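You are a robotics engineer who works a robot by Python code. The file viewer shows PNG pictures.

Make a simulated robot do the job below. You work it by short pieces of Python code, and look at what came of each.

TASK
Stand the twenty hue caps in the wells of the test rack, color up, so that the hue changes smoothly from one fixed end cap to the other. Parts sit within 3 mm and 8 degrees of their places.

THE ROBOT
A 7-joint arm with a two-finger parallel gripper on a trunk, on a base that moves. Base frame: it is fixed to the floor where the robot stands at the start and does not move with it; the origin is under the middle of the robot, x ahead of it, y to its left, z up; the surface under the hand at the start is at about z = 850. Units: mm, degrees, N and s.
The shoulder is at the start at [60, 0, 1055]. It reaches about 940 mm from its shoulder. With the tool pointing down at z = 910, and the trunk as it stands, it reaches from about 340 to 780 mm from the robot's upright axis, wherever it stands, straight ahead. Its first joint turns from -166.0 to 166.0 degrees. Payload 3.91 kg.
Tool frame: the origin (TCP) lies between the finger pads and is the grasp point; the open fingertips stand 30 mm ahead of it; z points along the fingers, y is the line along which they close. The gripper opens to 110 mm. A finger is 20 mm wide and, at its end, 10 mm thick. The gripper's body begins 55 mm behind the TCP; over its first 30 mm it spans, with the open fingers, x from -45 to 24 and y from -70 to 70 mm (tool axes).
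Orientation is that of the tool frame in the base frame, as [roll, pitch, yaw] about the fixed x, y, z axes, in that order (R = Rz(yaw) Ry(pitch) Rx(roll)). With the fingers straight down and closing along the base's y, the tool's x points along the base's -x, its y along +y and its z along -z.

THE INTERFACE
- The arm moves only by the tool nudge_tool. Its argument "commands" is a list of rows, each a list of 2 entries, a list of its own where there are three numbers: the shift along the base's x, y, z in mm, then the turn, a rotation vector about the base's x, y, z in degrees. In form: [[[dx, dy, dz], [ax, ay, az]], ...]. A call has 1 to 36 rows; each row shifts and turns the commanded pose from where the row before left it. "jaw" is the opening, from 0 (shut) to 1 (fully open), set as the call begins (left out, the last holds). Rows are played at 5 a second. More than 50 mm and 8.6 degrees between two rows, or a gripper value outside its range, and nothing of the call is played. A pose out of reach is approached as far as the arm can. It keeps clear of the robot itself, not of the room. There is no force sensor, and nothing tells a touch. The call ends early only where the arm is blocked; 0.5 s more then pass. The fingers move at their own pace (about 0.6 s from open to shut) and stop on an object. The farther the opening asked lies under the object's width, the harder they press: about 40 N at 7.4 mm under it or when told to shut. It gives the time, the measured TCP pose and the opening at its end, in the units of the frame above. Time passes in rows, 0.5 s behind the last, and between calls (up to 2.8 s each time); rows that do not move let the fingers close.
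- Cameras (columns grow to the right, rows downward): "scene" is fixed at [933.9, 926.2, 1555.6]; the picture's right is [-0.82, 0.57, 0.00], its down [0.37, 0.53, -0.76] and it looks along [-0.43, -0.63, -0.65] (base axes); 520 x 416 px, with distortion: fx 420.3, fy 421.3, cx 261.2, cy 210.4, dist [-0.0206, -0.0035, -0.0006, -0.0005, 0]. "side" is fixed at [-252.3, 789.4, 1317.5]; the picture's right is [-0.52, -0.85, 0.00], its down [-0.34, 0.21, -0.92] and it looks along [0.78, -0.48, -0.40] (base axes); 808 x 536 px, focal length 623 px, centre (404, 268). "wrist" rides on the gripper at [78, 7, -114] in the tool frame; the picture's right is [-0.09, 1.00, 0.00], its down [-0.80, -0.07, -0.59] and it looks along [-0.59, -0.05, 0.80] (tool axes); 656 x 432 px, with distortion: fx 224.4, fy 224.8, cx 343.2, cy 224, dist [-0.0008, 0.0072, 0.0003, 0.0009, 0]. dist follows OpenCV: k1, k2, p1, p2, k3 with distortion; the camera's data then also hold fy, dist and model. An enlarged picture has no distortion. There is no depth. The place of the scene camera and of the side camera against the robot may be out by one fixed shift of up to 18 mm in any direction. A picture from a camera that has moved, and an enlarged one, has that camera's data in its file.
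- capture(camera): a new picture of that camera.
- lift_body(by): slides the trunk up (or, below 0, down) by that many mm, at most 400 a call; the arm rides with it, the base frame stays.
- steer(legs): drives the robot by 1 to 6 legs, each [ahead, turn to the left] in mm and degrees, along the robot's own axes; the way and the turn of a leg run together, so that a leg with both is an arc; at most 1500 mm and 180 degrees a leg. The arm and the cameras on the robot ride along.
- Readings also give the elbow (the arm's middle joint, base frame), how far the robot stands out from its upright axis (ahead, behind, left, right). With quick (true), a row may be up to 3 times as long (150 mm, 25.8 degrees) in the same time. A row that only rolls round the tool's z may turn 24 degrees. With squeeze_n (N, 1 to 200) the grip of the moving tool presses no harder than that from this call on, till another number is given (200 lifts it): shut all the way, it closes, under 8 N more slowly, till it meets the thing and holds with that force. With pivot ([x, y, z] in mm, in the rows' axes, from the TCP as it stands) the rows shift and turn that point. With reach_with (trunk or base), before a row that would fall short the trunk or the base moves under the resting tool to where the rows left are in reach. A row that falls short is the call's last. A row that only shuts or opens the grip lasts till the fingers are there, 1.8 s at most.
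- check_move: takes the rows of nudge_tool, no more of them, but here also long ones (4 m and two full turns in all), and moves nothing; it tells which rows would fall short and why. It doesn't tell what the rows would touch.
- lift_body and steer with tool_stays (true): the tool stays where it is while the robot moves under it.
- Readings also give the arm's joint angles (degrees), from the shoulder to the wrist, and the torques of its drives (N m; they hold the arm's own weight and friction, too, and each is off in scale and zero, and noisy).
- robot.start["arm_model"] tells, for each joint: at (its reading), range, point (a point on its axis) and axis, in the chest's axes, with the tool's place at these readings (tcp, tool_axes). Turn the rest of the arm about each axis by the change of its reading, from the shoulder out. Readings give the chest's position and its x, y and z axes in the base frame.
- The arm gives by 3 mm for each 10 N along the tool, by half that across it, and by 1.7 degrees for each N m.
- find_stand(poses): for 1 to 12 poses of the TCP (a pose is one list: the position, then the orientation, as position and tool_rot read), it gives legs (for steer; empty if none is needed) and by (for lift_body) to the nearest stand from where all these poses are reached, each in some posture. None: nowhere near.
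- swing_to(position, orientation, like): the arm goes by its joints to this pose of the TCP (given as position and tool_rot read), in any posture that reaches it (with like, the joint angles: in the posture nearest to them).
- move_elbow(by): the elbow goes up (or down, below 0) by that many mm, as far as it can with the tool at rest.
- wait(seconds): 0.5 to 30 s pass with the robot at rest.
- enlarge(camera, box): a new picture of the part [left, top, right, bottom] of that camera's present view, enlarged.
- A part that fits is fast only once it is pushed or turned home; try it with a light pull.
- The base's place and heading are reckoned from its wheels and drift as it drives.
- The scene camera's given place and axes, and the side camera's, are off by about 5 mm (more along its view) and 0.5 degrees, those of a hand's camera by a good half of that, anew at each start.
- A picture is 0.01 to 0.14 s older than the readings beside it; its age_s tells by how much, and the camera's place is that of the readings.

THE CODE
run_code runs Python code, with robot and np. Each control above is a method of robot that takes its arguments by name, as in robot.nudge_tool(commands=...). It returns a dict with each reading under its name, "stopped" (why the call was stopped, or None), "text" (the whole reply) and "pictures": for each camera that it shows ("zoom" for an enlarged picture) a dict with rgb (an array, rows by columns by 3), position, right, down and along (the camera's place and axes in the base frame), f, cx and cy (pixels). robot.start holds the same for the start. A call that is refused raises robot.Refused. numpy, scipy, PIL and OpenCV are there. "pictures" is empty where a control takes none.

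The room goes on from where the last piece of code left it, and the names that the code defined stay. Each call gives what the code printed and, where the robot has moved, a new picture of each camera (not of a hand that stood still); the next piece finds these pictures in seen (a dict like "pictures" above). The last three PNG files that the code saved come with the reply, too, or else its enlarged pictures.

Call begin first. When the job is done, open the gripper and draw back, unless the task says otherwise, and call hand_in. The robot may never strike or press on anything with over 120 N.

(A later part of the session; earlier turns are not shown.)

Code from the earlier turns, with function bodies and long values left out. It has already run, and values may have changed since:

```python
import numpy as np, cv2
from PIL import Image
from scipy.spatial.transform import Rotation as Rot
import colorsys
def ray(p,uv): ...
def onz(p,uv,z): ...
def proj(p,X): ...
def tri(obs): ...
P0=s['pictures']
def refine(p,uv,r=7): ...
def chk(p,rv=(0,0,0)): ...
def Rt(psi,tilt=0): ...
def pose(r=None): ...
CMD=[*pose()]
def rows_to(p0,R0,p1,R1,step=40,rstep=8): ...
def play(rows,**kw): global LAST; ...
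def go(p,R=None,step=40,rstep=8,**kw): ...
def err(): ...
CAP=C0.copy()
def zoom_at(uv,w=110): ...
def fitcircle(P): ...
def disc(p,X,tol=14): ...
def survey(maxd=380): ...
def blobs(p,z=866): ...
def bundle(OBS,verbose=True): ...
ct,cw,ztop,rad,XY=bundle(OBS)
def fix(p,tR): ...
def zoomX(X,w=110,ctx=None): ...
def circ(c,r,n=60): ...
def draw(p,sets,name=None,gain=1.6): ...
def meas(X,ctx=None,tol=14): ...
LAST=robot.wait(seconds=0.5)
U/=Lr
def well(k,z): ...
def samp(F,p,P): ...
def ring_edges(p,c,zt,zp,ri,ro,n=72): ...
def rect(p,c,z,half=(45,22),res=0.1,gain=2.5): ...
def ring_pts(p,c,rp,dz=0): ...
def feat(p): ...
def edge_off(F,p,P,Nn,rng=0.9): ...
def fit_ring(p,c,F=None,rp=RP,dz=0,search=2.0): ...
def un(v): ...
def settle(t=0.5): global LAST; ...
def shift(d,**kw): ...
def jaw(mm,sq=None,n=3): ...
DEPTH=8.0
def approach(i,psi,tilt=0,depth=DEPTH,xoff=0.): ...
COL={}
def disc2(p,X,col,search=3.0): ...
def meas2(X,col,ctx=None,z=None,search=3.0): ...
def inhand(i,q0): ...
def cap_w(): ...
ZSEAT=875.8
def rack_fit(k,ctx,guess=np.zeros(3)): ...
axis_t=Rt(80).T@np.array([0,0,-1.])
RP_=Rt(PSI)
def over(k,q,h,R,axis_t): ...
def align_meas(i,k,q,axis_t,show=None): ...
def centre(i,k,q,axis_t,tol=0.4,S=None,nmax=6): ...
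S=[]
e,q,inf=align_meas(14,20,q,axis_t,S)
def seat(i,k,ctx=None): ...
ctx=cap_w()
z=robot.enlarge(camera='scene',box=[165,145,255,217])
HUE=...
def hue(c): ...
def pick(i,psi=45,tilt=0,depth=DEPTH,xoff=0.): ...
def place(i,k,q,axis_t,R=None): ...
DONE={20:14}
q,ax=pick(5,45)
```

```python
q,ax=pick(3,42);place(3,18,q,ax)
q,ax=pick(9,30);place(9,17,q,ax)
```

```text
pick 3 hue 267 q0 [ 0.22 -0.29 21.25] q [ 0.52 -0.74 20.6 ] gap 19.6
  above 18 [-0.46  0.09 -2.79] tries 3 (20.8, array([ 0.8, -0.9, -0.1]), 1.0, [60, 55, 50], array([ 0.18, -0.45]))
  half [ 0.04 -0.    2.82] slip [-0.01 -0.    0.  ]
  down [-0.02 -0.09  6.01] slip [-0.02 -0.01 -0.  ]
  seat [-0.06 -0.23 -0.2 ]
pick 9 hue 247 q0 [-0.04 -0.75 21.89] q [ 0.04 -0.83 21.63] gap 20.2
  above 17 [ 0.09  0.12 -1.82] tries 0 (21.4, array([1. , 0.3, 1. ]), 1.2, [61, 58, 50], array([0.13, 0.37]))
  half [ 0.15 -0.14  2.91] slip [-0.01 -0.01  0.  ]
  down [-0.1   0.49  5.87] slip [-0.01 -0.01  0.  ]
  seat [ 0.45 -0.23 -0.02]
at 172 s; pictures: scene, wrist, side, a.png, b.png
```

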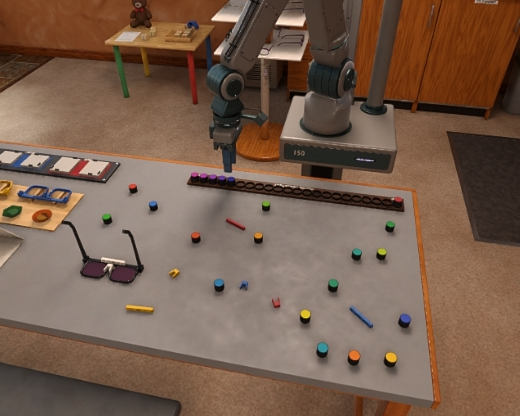

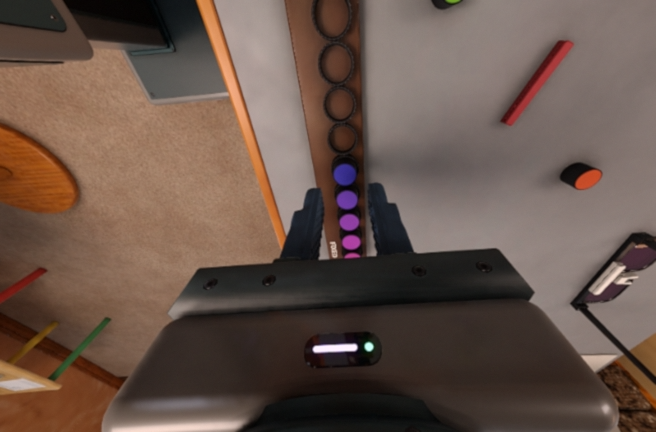

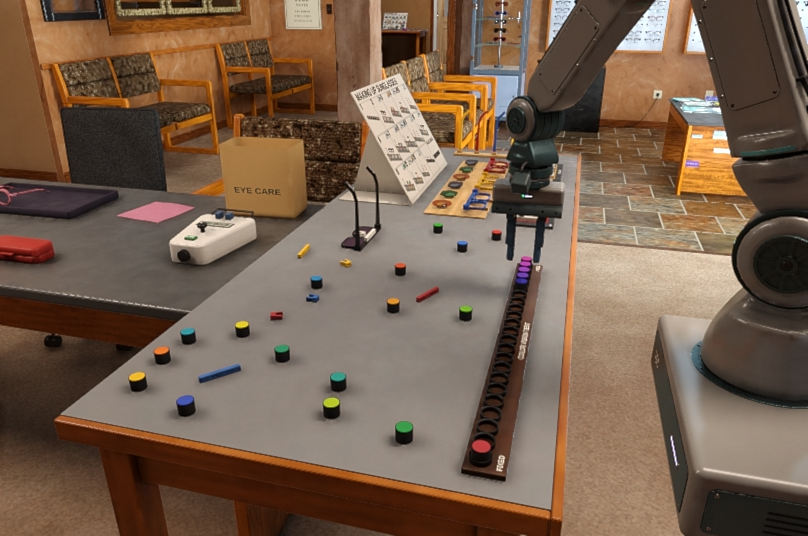

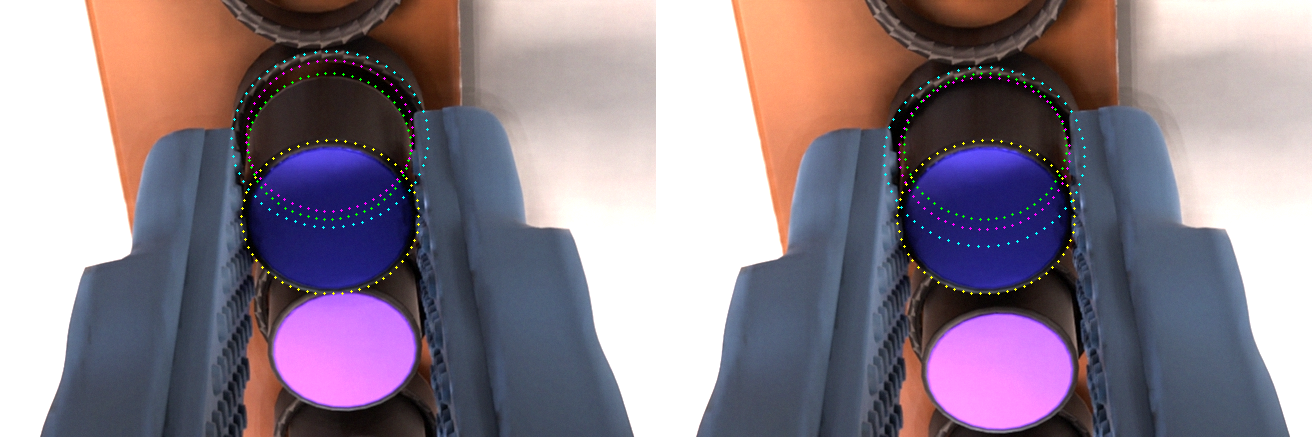

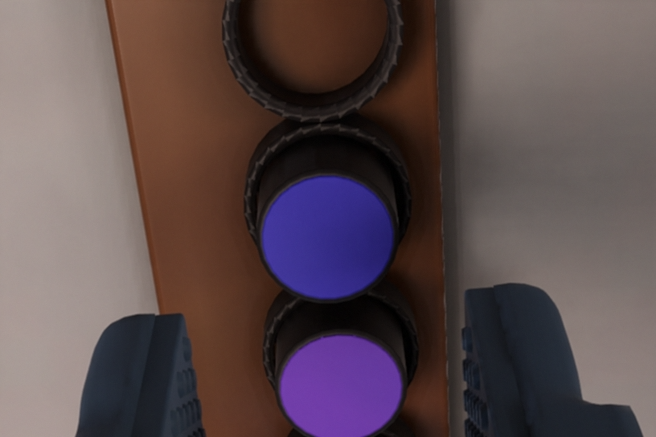

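```python
q,ax=pick(16,55);place(16,16,q,ax)
q,ax=pick(1,10);place(1,15,q,ax)
q,ax=pick(8,40);place(8,14,q,ax)
print(LAST['text'])
```

```text
pick 16 hue 233 q0 [-0.25 -0.69 21.44] q [ 0.08 -0.84 21.58] gap 20.1
  above 16 [-0.28  0.11 -2.4 ] tries 0 (21.4, array([-0.3,  0.6,  0.4]), 0.5, [63, 57, 52], array([0.  , 0.14]))
  half [-0.28  0.04  3.02] slip [-0.  0. -0.]
  down [-0.49  0.31  5.85] slip [ 0.    0.01 -0.  ]
  seat [ 0.42 -0.2   0.05]
pick 1 hue 218 q0 [ 0.6  -0.97 22.22] q [ 0.65 -0.83 21.6 ] gap 20.0
  above 15 [ 0.23  0.17 -2.18] tries 1 (21.9, array([0. , 0.8, 0.9]), 1.0, [60, 58, 50], array([-0.05, -0.22]))
  half [-0.03 -0.2   3.03] slip [ 0. -0. -0.]
  down [ 0.   -0.19  6.7 ] slip [0.01 0.02 0.  ]
  seat [0.22 0.25 0.06]
pick 8 hue 204 q0 [-0.79 -0.87 21.02] q [-0.31 -0.8  21.58] gap 20.1
  above 14 [-0.14  0.05 -3.18] tries 1 (21.7, array([0.7, 0.6, 1. ]), 1.1, [62, 55, 52], array([-0.04,  0.1 ]))
  half [ 0.09 -0.19  2.59] slip [-0.   -0.01  0.  ]
  down [ 0.11 -0.23  6.28] slip [-0.01 -0.01  0.  ]
  seat [0.21 0.25 0.07]
time: 243.4
position: [413.6, 198.2, 945.5]
tool_rot: [-179.9, 0.0, 134.7]
finger_gap: 32.0
joint angles: [13.1, 13.2, -13.2, 132.5, 5.3, 34.8, 59.5]
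joint torques: [-0.23, -12.54, -0.35, -4.95, 0.0, 0.03, -0.06]
elbow: [188.9, 137.8, 1414.6]
trunk travel left (down, up): [-500.0, 110.0]
robot x, y, heading: [37.7, 41.8, 44.7]
stands out: [438.0, 255.0, 271.0, 258.0]
chest position: [39.2, 38.5, 1053.8]
chest axes: [[0.7111, 0.7031, 0.0001], [-0.7031, 0.7111, -0.0001], [-0.0001, 0.0, 1.0]]
at 243 s; pictures: scene, wrist, side, a.png, b.png
```

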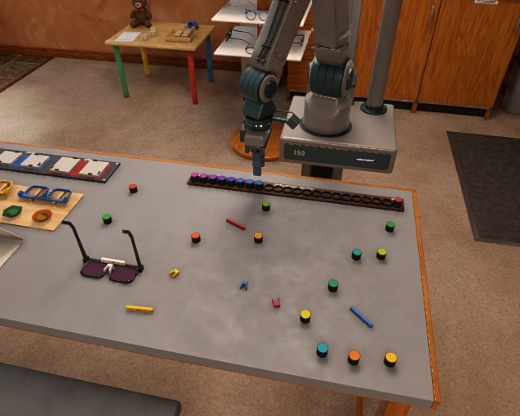

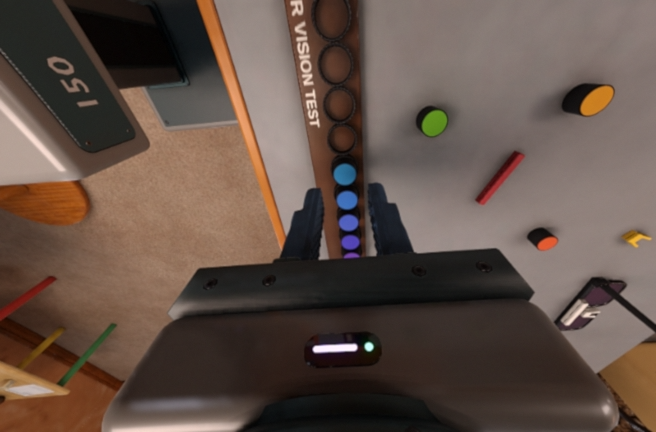

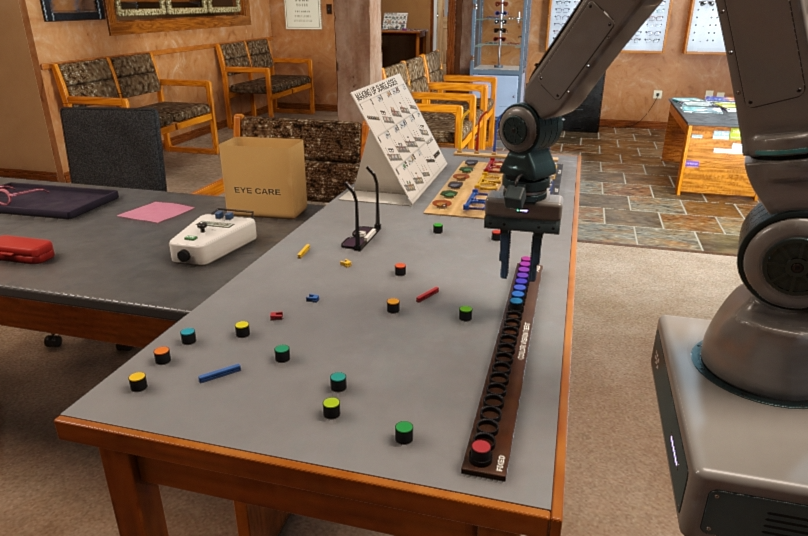

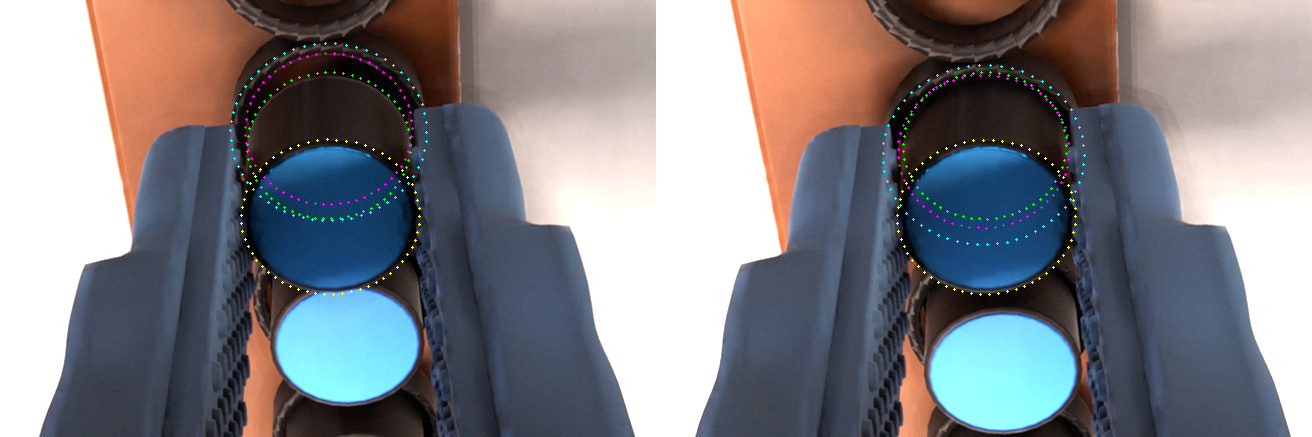

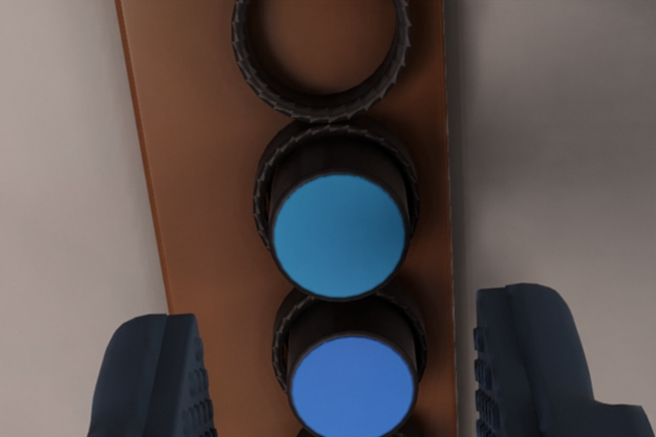

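```python
def fetch(i,psi,xy,tilt=22):
    R=Rt(psi,tilt)
    q,ax=pick(i,psi,tilt,depth=9,xoff=-2.)
    t=np.array([*xy,ztop])-R@q
    go([*t[:2],945]);go(t+[0,0,6],step=12);settle()
    b,q2,ctx=inhand(i,q);tp,tR,_=ctx;q2[2]=q[2]
    h=((tp+tR@q2)[2]+(pose()[0]+pose()[1]@q2)[2])/2-ztop
    assert 3<h<9,h
    shift([0,0,-h],step=2);settle();jaw(38,n=3);shift([0,0,25],step=8);settle()
    b=meas(np.array([*xy,ztop]));print('  set down',b['X3'].round(1));CAP[i,:2]=b['X3'][:2]
    Image.fromarray(b['pic']['rgb']).save('b.png')
    go([*CMD[0][:2],945])
fetch(17,49,(440,440))
```

```text
pick 17 hue 188 q0 [-1.95 -1.24 21.13] q [-2.13 -0.84 19.93] gap 20.0
  set down [444.  438.5 869. ]
at 264 s; pictures: scene, wrist, side, b.png
```

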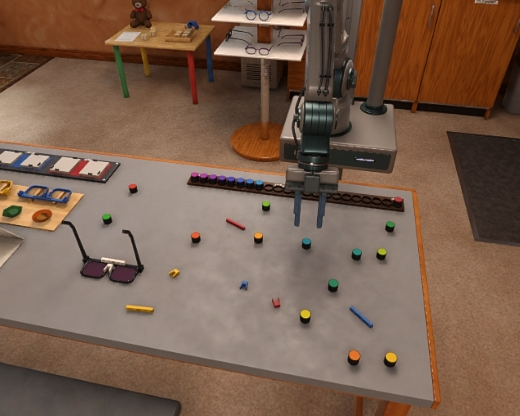

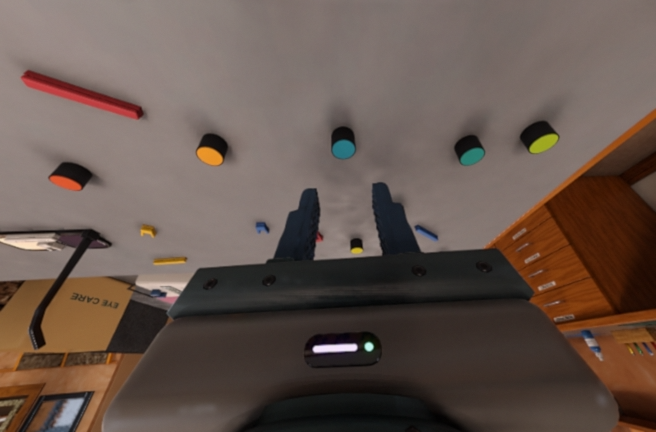

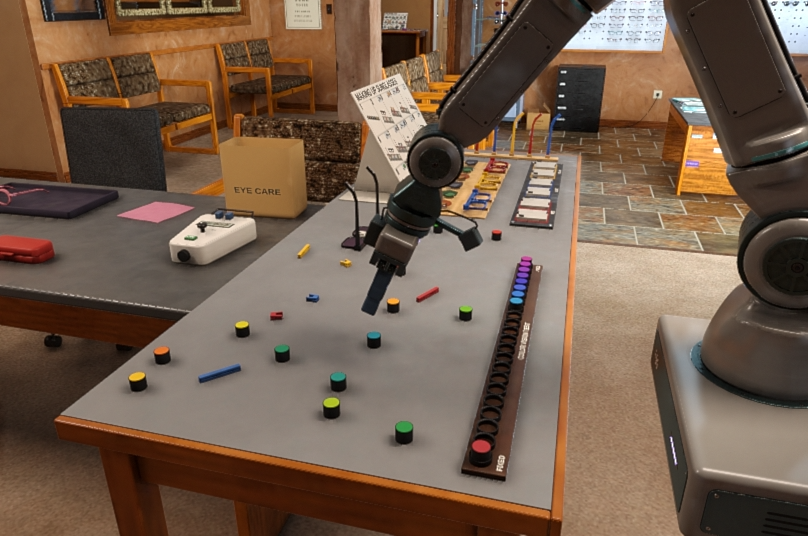

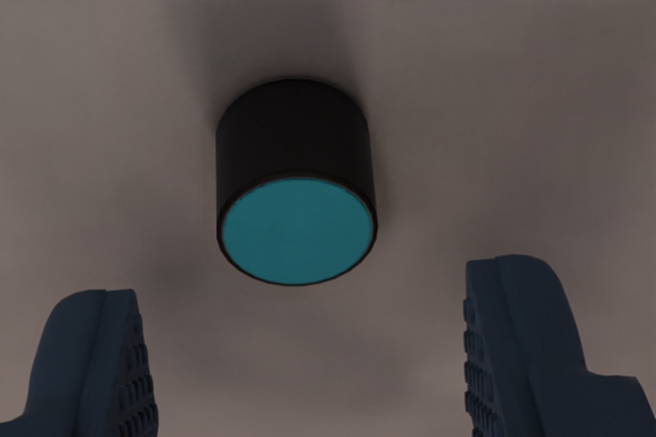

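```python
print(err())
q,ax=pick(17,20);place(17,13,q,ax);print(err())
q,ax=pick(10,20);place(10,12,q,ax);print(err())
q,ax=pick(13,30);place(13,11,q,ax);print(err())
print(LAST['joint angles'])
```

```text
(array([ 2.9, -1.7, -0.2]), array([-0.06, -0.07,  0.46]))
pick 17 hue 188 q0 [-0.22 -1.25 21.66] q [ 0.37 -0.87 21.24] gap 19.8
  above 13 [-0.13 -0.06 -2.38] tries 0 (21.2, array([ 0.3, -0.4, -0.1]), 0.6, [63, 55, 52], array([0.03, 0.1 ]))
  half [-0.01 -0.23  2.47] slip [-0. -0.  0.]
  down [-0.42 -0.26  7.22] slip [-0.01  0.    0.  ]
  seat [ 0.26  0.35 -0.16]
(array([ 1.7, -2. ,  0.1]), array([-0.14,  0.  ,  0.24]))
pick 10 hue 170 q0 [ 0.06 -0.26 21.39] q [ 0.17 -0.81 21.42] gap 20.1
  above 12 [-0.07 -0.2  -3.43] tries 1 (21.5, array([ 1.5, -0.5,  0.3]), 0.7, [61, 58, 54], array([ 0.07, -0.23]))
  half [ 0.25 -0.11  3.08] slip [-0.02 -0.    0.  ]
  down [ 0.23 -0.16  6.61] slip [-0.01 -0.02  0.  ]
  seat [-0.02  0.13 -0.47]
(array([ 3.4, -3.1, -1.3]), array([-0.21,  0.07,  0.54]))
pick 13 hue 152 q0 [ 0.54 -1.   22.36] q [ 0.09 -0.84 21.75] gap 20.1
  above 11 [ 0.1  -0.42 -2.04] tries 1 (21.5, array([ 0.6, -0.5,  0.4]), 1.0, [63, 58, 52], array([0.16, 0.2 ]))
  half [0.05 0.11 2.63] slip [-0.01 -0.01 -0.  ]
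  down [-0.18 -0.18  6.62] slip [0.   0.01 0.  ]
  seat [-0.13  0.13 -0.05]
(array([ 3.4, -0.4, -1.2]), array([-0.14,  0.  ,  0.44]))
[4.0, 10.2, -9.1, 136.8, 2.8, 33.1, 74.3]
at 335 s; pictures: scene, wrist, side, a.png, b.png
```

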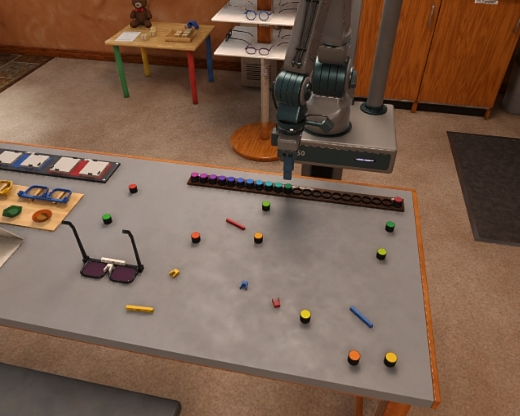

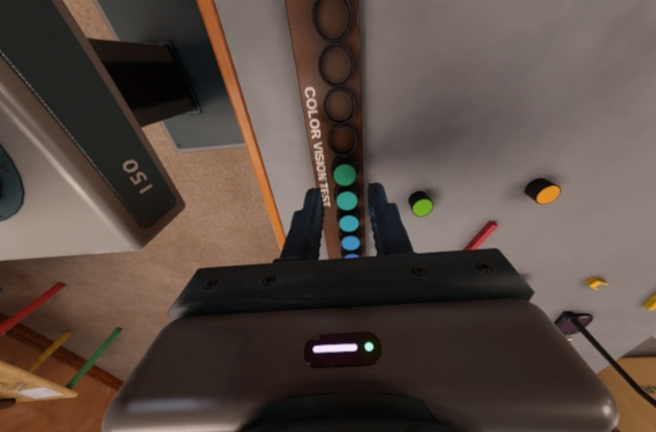

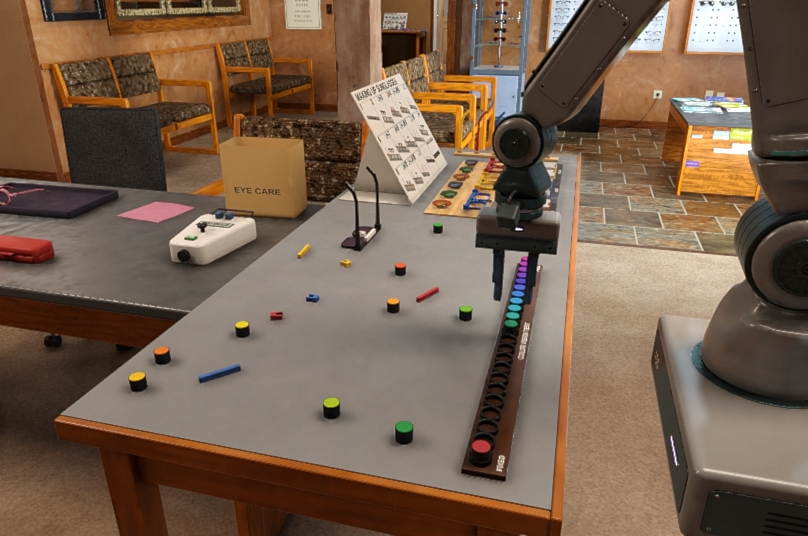

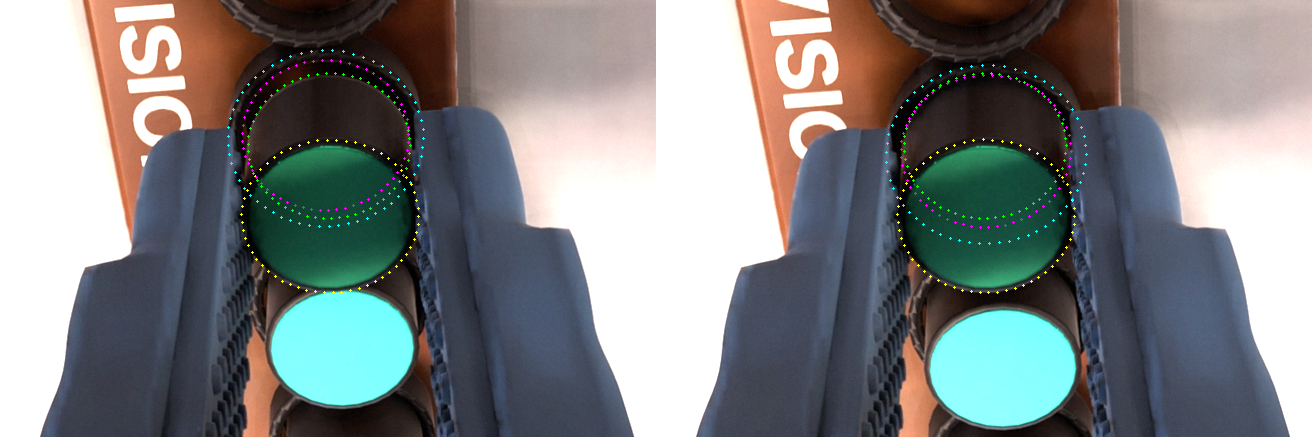

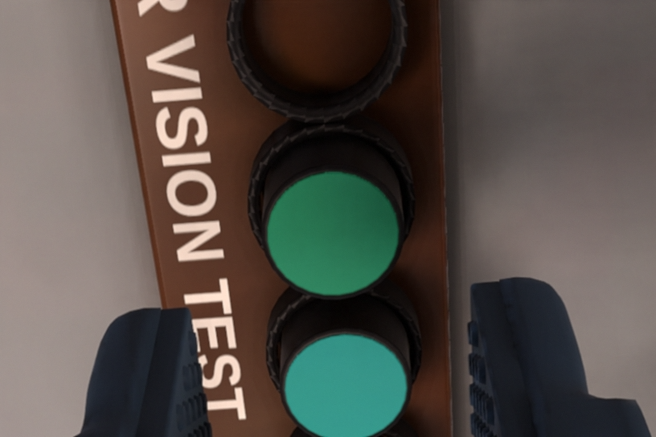

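```python
def sync():
    settle();p,R=pose();tp,tR,_=cap_w()
    CMD[0]=(p+tp)/2;CMD[1]=Rot.from_matrix([R,tR]).mean().as_matrix()
def do(i,k,psi):
    sync();q,ax=pick(i,psi);sync();place(i,k,q,ax)
do(12,10,20);do(2,9,5);do(7,8,0)
print(LAST['text'])
```

```text
pick 12 hue 129 q0 [-0.16 -1.04 21.77] q [ 0.4  -0.85 21.39] gap 20.2
  above 10 [ 0.09 -0.33 -2.59] tries 1 (20.7, array([-1.1, -0. ,  0.9]), 1.0, [63, 56, 56], array([ 0.49, -0.16]))
  half [-0.26 -0.38  3.13] slip [-0.01 -0.    0.  ]
  down [-0.2  -0.3   6.25] slip [0.01 0.   0.  ]
  seat [ 0.59 -0.07 -0.07]
pick 2 hue 111 q0 [-0.33 -1.11 22.24] q [-0.5  -0.82 21.56] gap 20.0
  above 9 [-0.27  0.04 -2.23] tries 2 (21.4, array([ 0.5, -0.4,  0.8]), 1.1, [60, 56, 54], array([ 0.47, -0.1 ]))
  half [ 0.11 -0.17  2.33] slip [0.01 0.   0.  ]
  down [ 0.   -0.04  6.19] slip [-0.01  0.02  0.  ]
  seat [0.46 0.24 0.04]
pick 7 hue 85 q0 [ 0.05 -1.12 21.9 ] q [ 0.21 -0.84 21.53] gap 20.0
  above 8 [ 0.17  0.12 -2.08] tries 0 (21.4, array([0.3, 0.9, 0.7]), 0.8, [63, 60, 58], array([-0.03,  0.26]))
  half [ 0.16 -0.06  3.23] slip [-0.01 -0.01  0.  ]
  down [ 0.16 -0.08  5.75] slip [-0.02 -0.01 -0.  ]
  seat [-0.16  0.05  0.04]
time: 407.5
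position: [303.3, 309.5, 945.0]
tool_rot: [-180.0, -0.1, 134.6]
finger_gap: 31.9
joint angles: [-8.4, 9.2, -7.7, 138.2, 2.4, 32.7, 88.8]
joint torques: [-0.11, -10.3, -0.02, -4.84, 0.04, -0.02, -0.05]
elbow: [146.2, 155.0, 1423.2]
trunk travel left (down, up): [-500.0, 110.0]
robot x, y, heading: [37.7, 41.8, 44.7]
stands out: [434.0, 255.0, 271.0, 258.0]
chest position: [38.0, 38.0, 1054.3]
chest axes: [[0.7111, 0.7031, 0.0], [-0.7031, 0.7111, -0.0001], [-0.0001, 0.0, 1.0]]
at 407 s; pictures: scene, wrist, side, a.png, b.png
```

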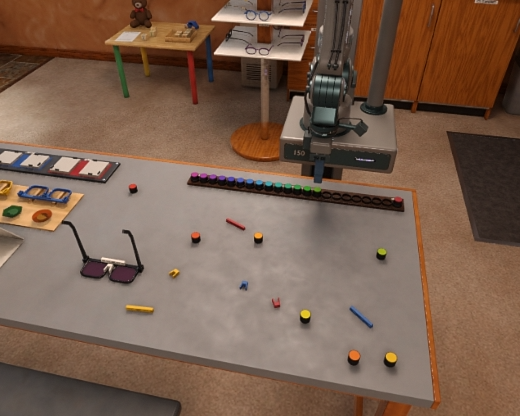

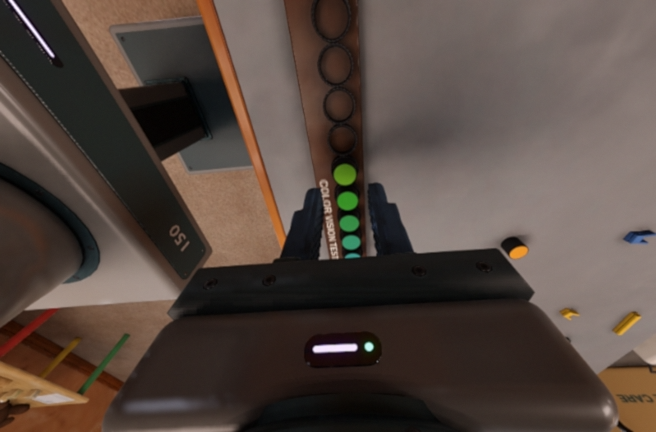

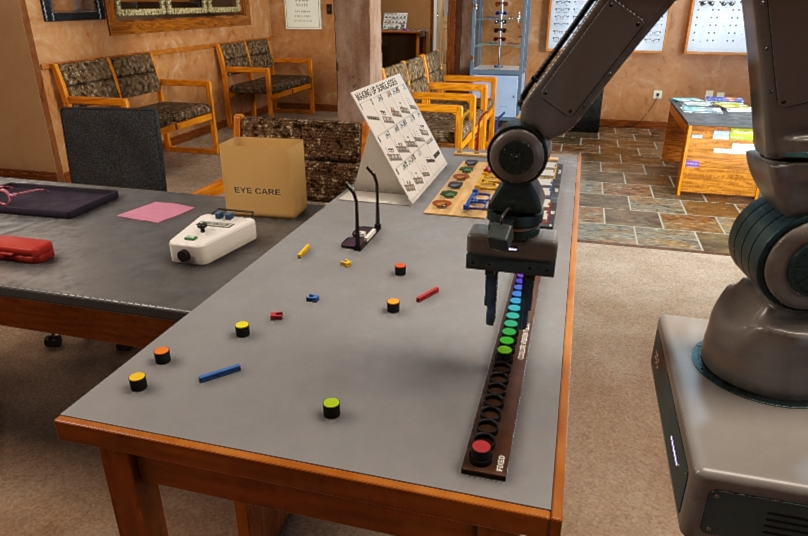

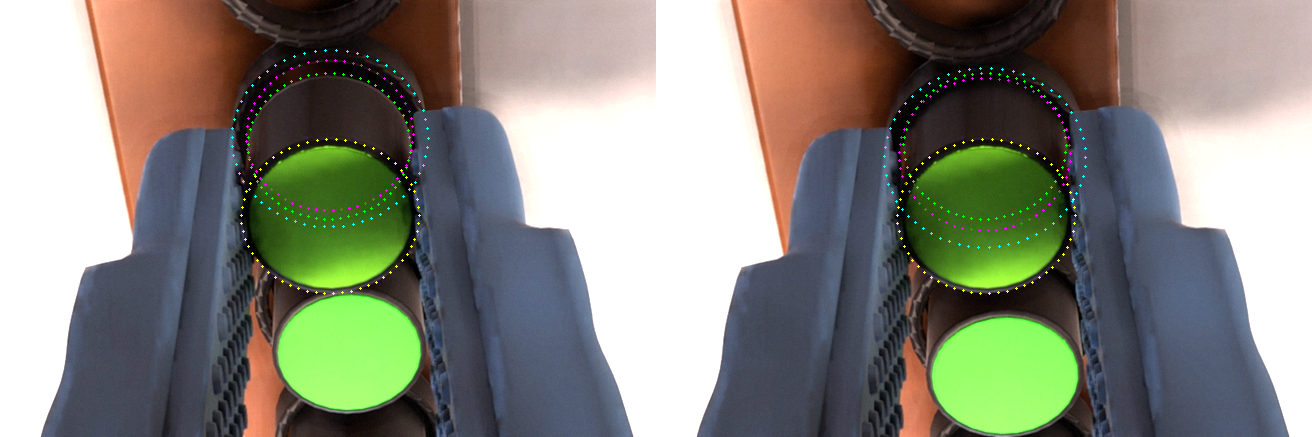

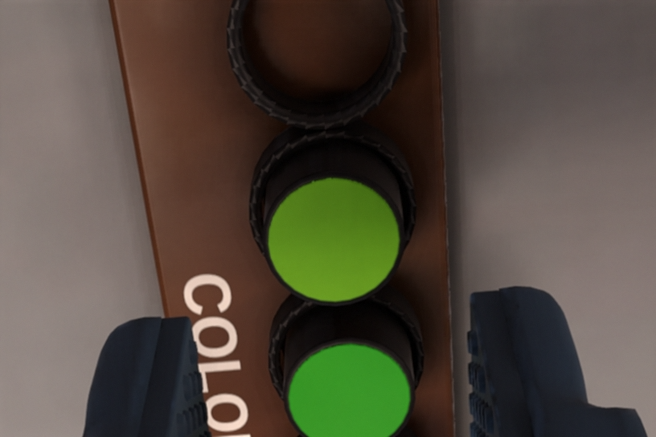

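```python
do(11,7,20);do(15,6,40)
sync();fetch(19,55,(370,480));sync();fetch(18,52,(440,430))
```

```text
pick 11 hue 65 q0 [ 0.1  -0.92 21.72] q [ 0.22 -0.84 22.26] gap 19.7
  above 7 [-0.03 -0.31 -1.81] tries 0 (22.5, array([ 0.2,  1.2, -0.3]), 1.0, [60, 60, 58], array([-0.59,  0.15]))
  half [ 0.49 -0.16  3.08] slip [-0.02  0.    0.  ]
  down [ 0.25 -0.36  6.33] slip [-0. -0.  0.]
  seat [0.11 0.2  0.07]
pick 15 hue 50 q0 [ 0.22 -0.8  22.22] q [-0.06 -0.8  21.9 ] gap 20.0
  above 6 [-0.24  0.22 -3.01] tries 1 (21.2, array([ 0.6, -0.3,  0.9]), 1.3, [59, 58, 57], array([0.56, 0.28]))
  half [-0.62 -0.38  2.79] slip [ 0.01 -0.    0.  ]
  down [ 0.   -0.37  7.13] slip [0.02 0.01 0.  ]
  seat [-0.18  0.25 -0.09]
pick 19 hue 40 q0 [-1.99 -1.07 21.72] q [-2.16 -0.89 22.63] gap 19.9
  set down [369.2 480.2 868.8]
pick 18 hue 20 q0 [-1.75 -0.4  21.29] q [-1.84 -0.84 21.36] gap 20.0
  set down [441.5 430.1 869.8]
at 498 s; pictures: scene, wrist, side, a.png, b.png
```

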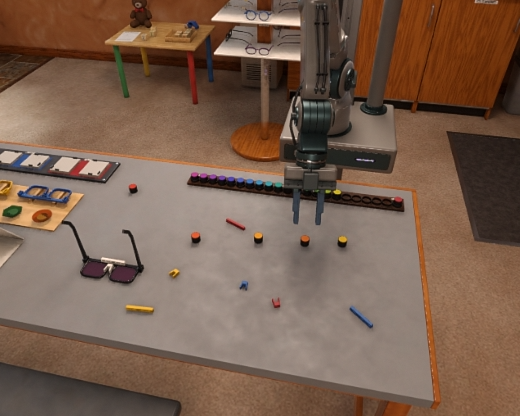

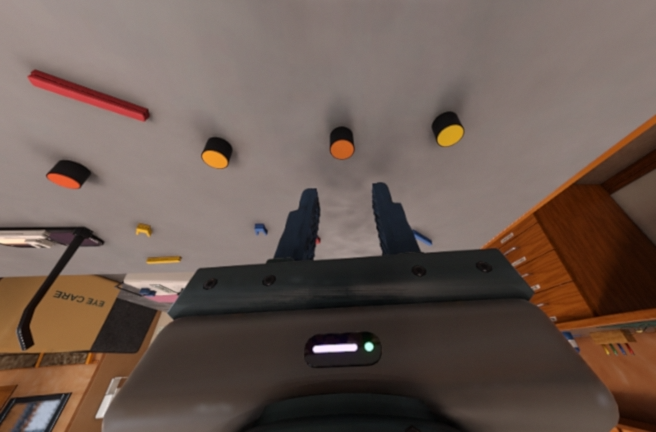

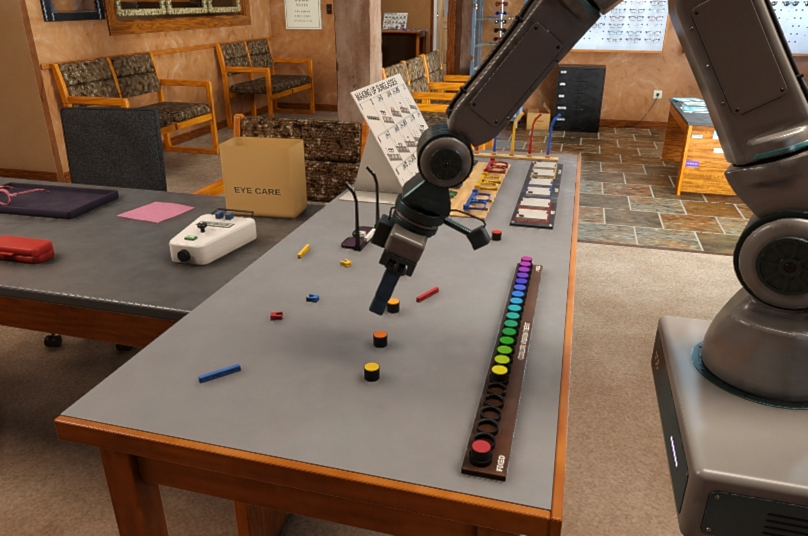

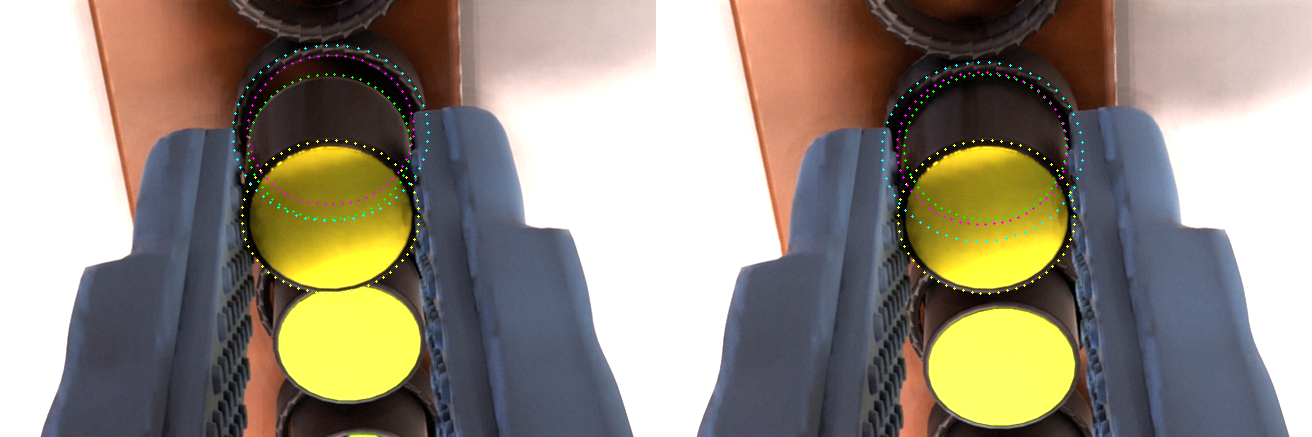

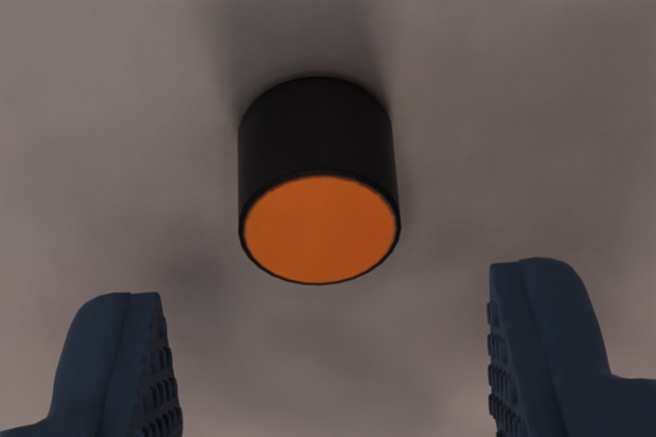

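```python
do(19,5,20);do(6,4,20);do(18,3,20)
```

```text
pick 19 hue 42 q0 [-0.69 -0.27 21.84] q [-0.5  -0.79 22.31] gap 20.2
  above 5 [-0.42 -0.18 -1.66] tries 2 (22.2, array([-0.3, -1.6,  0.1]), 0.5, [64, 57, 56], array([0.05, 0.02]))
  half [0.51 0.   2.69] slip [-0.  0.  0.]
  down [-0.08 -0.28  6.59] slip [ 0.01 -0.01  0.  ]
  seat [ 0.46  0.22 -0.08]
pick 6 hue 32 q0 [-0.76 -1.01 21.5 ] q [-0.74 -0.81 21.93] gap 20.0
  above 4 [ 0.25 -0.06 -2.95] tries 0 (22.3, array([1.3, 1. , 0.2]), 1.2, [65, 58, 55], array([-0.58,  0.11]))
  half [-0.09  0.13  3.23] slip [-0.01 -0.01  0.  ]
  down [ 0.15 -0.07  6.52] slip [-0.02  0.    0.  ]
  seat [ 0.31  0.   -0.11]
pick 18 hue 22 q0 [-0.18 -1.25 22.7 ] q [ 0.37 -0.82 23.35] gap 20.3
  above 3 [-0.   -0.5  -2.87] tries 4 (23.3, array([-0.1, -0.4,  0.5]), 1.1, [63, 57, 84], array([-0.02,  0.13]))
  half [ 0.35 -0.43  3.48] slip [-0.01  0.    0.  ]
  down [ 0.5  -0.41  6.12] slip [-0.   -0.01 -0.  ]
  seat [-0.08  0.33  0.31]
at 571 s; pictures: scene, wrist, side, a.png, b.png
```

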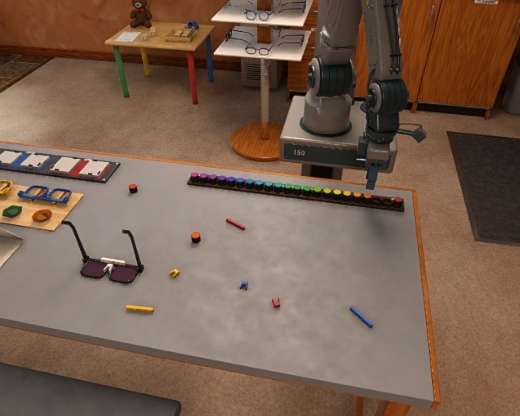

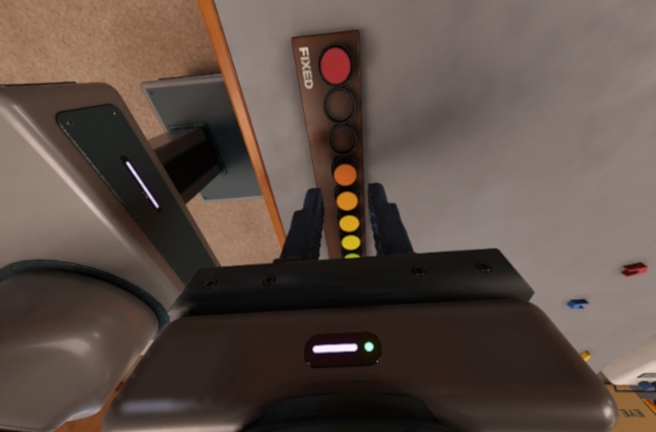

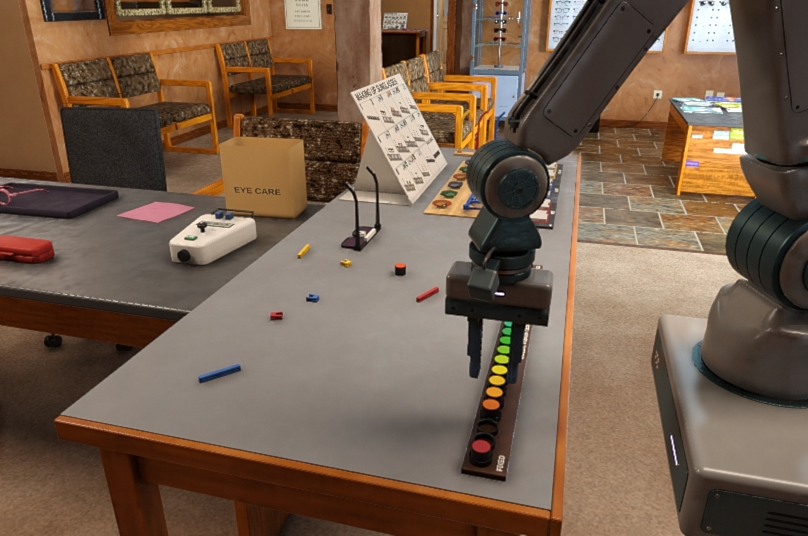

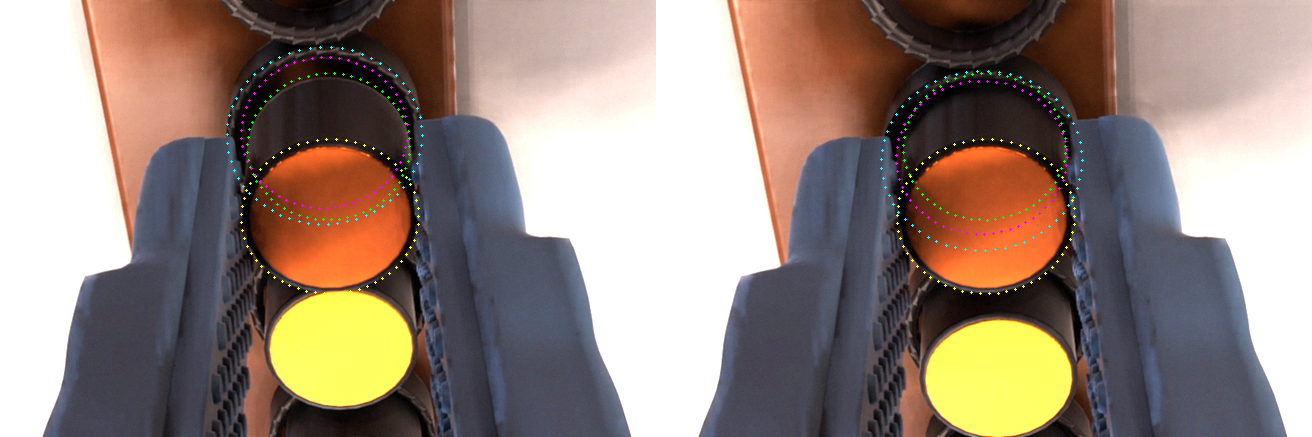

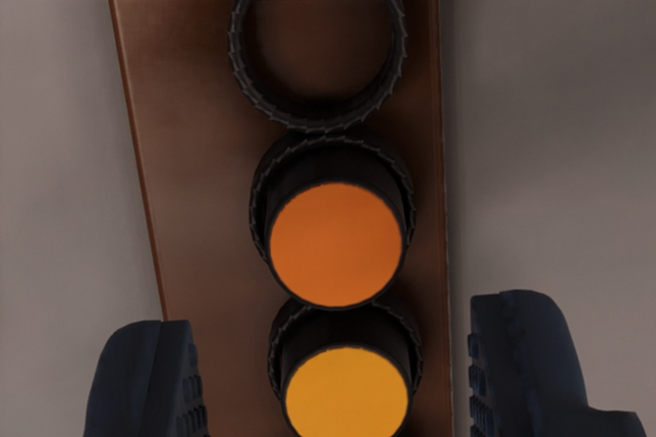

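```python
do(4,2,30);do(0,1,0)
```

```text
pick 4 hue 13 q0 [-0.7  -1.05 22.73] q [-0.47 -0.78 22.28] gap 19.9
  above 2 [-0.28  0.07 -1.98] tries 2 (22.3, array([ 0.3, -1. ,  0.2]), 0.2, [61, 85], array([-0.07, -0.15]))
  half [-0.06  0.07  2.81] slip [-0.02  0.01 -0.  ]
  down [0.07 0.48 6.18] slip [-0.01  0.02  0.  ]
  seat [-0.28 -0.46  0.72]
pick 0 hue 5 q0 [-0.29 -1.58 22.44] q [-0.7  -0.83 22.  ] gap 20.0
  above 1 [-0.28 -0.01 -2.55] tries 0 (21.8, array([ 0.7, -0.2,  0.1]), 0.2, [79], array([ 0.52, -0.33]))
  half [ 0.17 -0.21  3.52] slip [-0.01 -0.01  0.  ]
  down [-0.07 -0.37  6.4 ] slip [-0.03 -0.01 -0.  ]
  seat [0.18 0.15 0.11]
at 621 s; pictures: scene, wrist, side, a.png, b.png
```

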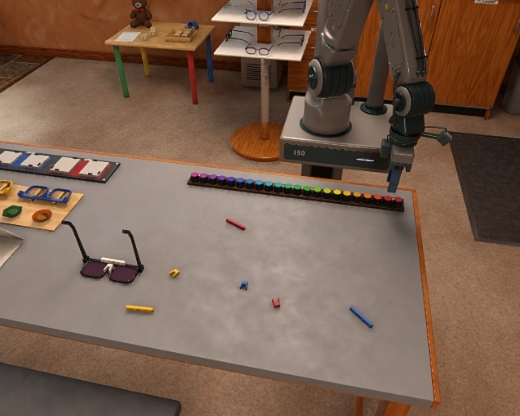

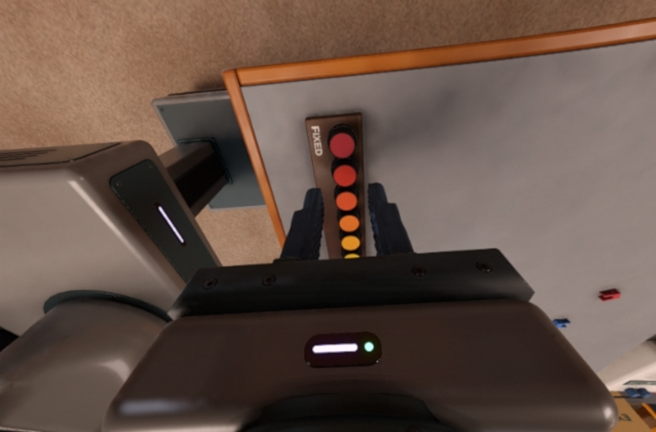

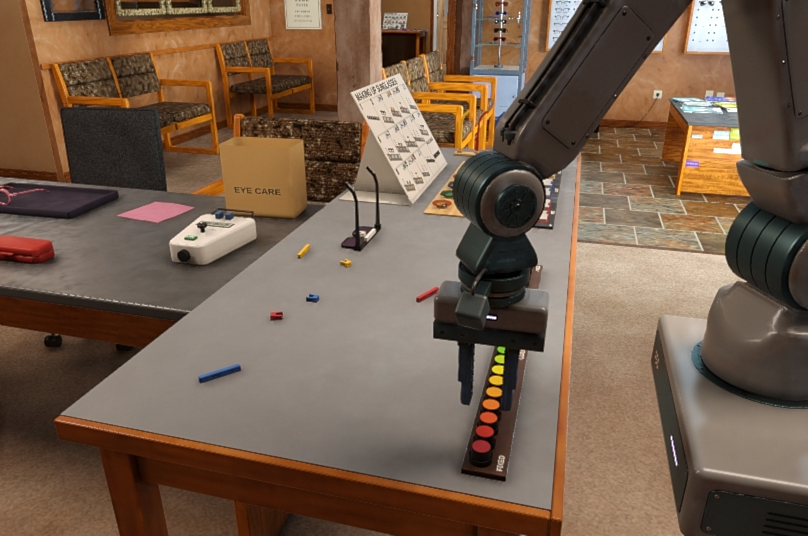

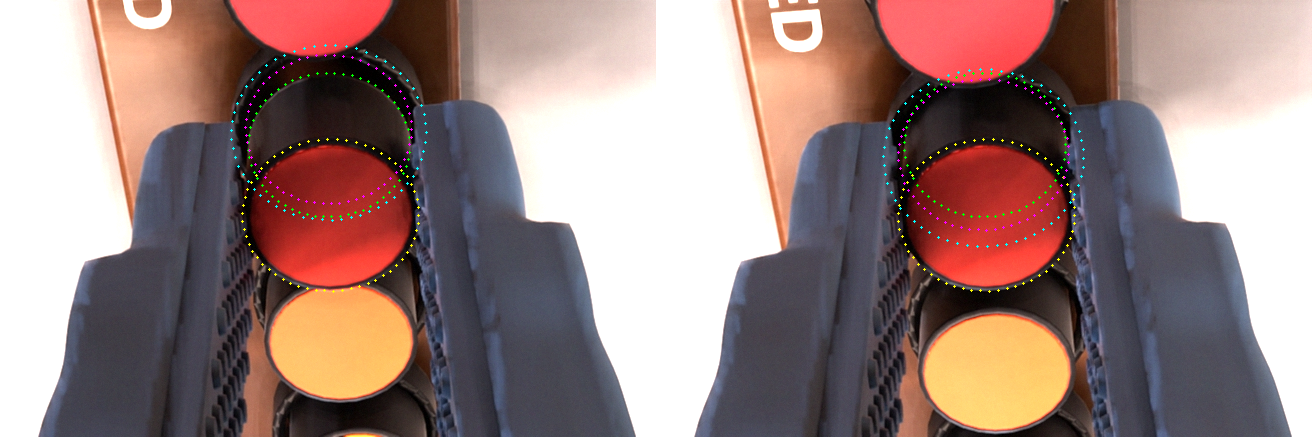

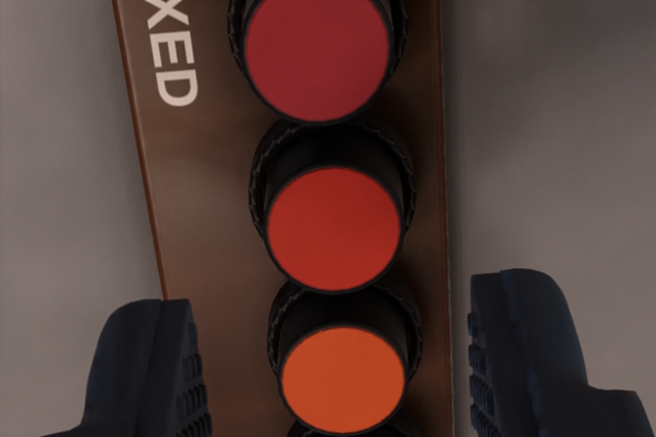

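```python
sync();go([*CMD[0][:2],975],jaw=1.0)
ids={0:21,21:20,**DONE};res={}
for grp in ([0,1,2,3,4],[5,6,7,8],[9,10,11,12],[13,14,15,16],[17,18,19,20,21]):
    c=well(np.mean(grp),975)+20*U;go(c,RP_);settle();ctx=cap_w()
    for k in grp:
        b=meas2(well(k,ZSEAT),COL[ids[k]],ctx);uv=proj(b['pic'],b['X'])[0].astype(int)
        col=np.median(b['pic']['rgb'][uv[1]-20:uv[1]+20,uv[0]-20:uv[0]+20].reshape(-1,3),0)
        print(k,un(b['X3']-well(k,ZSEAT)),'hue %.0f'%hue(col),'round %.2f'%b['sd'])
go([*CMD[0][:2],1050]);go([290,400,1130],Rt(45));settle(2);print(LAST['text'])
z1=robot.enlarge(camera='scene',box=[180,130,300,226])['pictures']['zoom']['rgb'];z2=robot.enlarge(camera='scene',box=[292,145,412,241])['pictures']['zoom']['rgb']
Image.fromarray(np.hstack([z1,z2])).save('a.png')
now=robot.capture(camera='scene')['pictures']['scene']['rgb']
Image.fromarray(np.hstack([P0['scene']['rgb'],now])).save('b.png')
Image.fromarray(robot.enlarge(camera='side',box=[330,240,700,490])['pictures']['zoom']['rgb']).save('c.png')
```

```text
0 [0.05 0.16 0.1 ] hue 359 round 0.02
1 [0.33 0.29 0.33] hue 5 round 0.02
2 [-0.   -0.33  0.68] hue 12 round 0.01
3 [-0.03  0.46  0.94] hue 23 round 0.02
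4 [0.25 0.03 0.99] hue 33 round 0.02
5 [ 1.8   1.57 -0.51] hue 42 round 0.02
6 [ 1.25  1.53 -0.32] hue 50 round 0.01
7 [ 1.56  1.53 -0.19] hue 64 round 0.01
8 [ 1.34  1.32 -0.06] hue 84 round 0.02
9 [-0.12  0.23 -0.59] hue 111 round 0.01
10 [ 0.1  -0.14 -0.38] hue 130 round 0.01
11 [-0.65  0.06 -0.01] hue 153 round 0.02
12 [-0.7   0.07  0.18] hue 172 round 0.02
13 [1.54 1.27 0.09] hue 186 round 0.01
14 [1.67 1.14 0.41] hue 202 round 0.01
15 [1.64 1.05 1.  ] hue 218 round 0.02
16 [1.6  0.56 1.55] hue 232 round 0.02
17 [ 0.93  0.67 -0.72] hue 248 round 0.02
18 [ 0.47  0.65 -0.51] hue 268 round 0.01
19 [ 0.39  0.79 -0.31] hue 288 round 0.01
20 [ 1.01  1.01 -0.1 ] hue 306 round 0.02
21 [0.68 0.66 0.19] hue 321 round 0.02
time: 635.4
position: [290.8, 398.0, 1130.9]
tool_rot: [-179.9, -0.2, -135.3]
finger_gap: 110.0
joint angles: [-7.2, 0.7, 4.8, 111.6, -0.1, 68.0, 11.9]
joint torques: [-0.14, -10.35, 0.22, -7.11, 0.01, 0.03, -0.05]
elbow: [105.6, 114.8, 1433.4]
trunk travel left (down, up): [-500.0, 110.0]
robot x, y, heading: [37.7, 41.8, 44.7]
stands out: [480.0, 255.0, 271.0, 258.0]
chest position: [39.5, 39.1, 1055.1]
chest axes: [[0.7111, 0.7031, 0.0], [-0.7031, 0.7111, -0.0001], [-0.0001, 0.0001, 1.0]]
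at 635 s; pictures: scene, wrist, side, a.png, b.png, c.png
```

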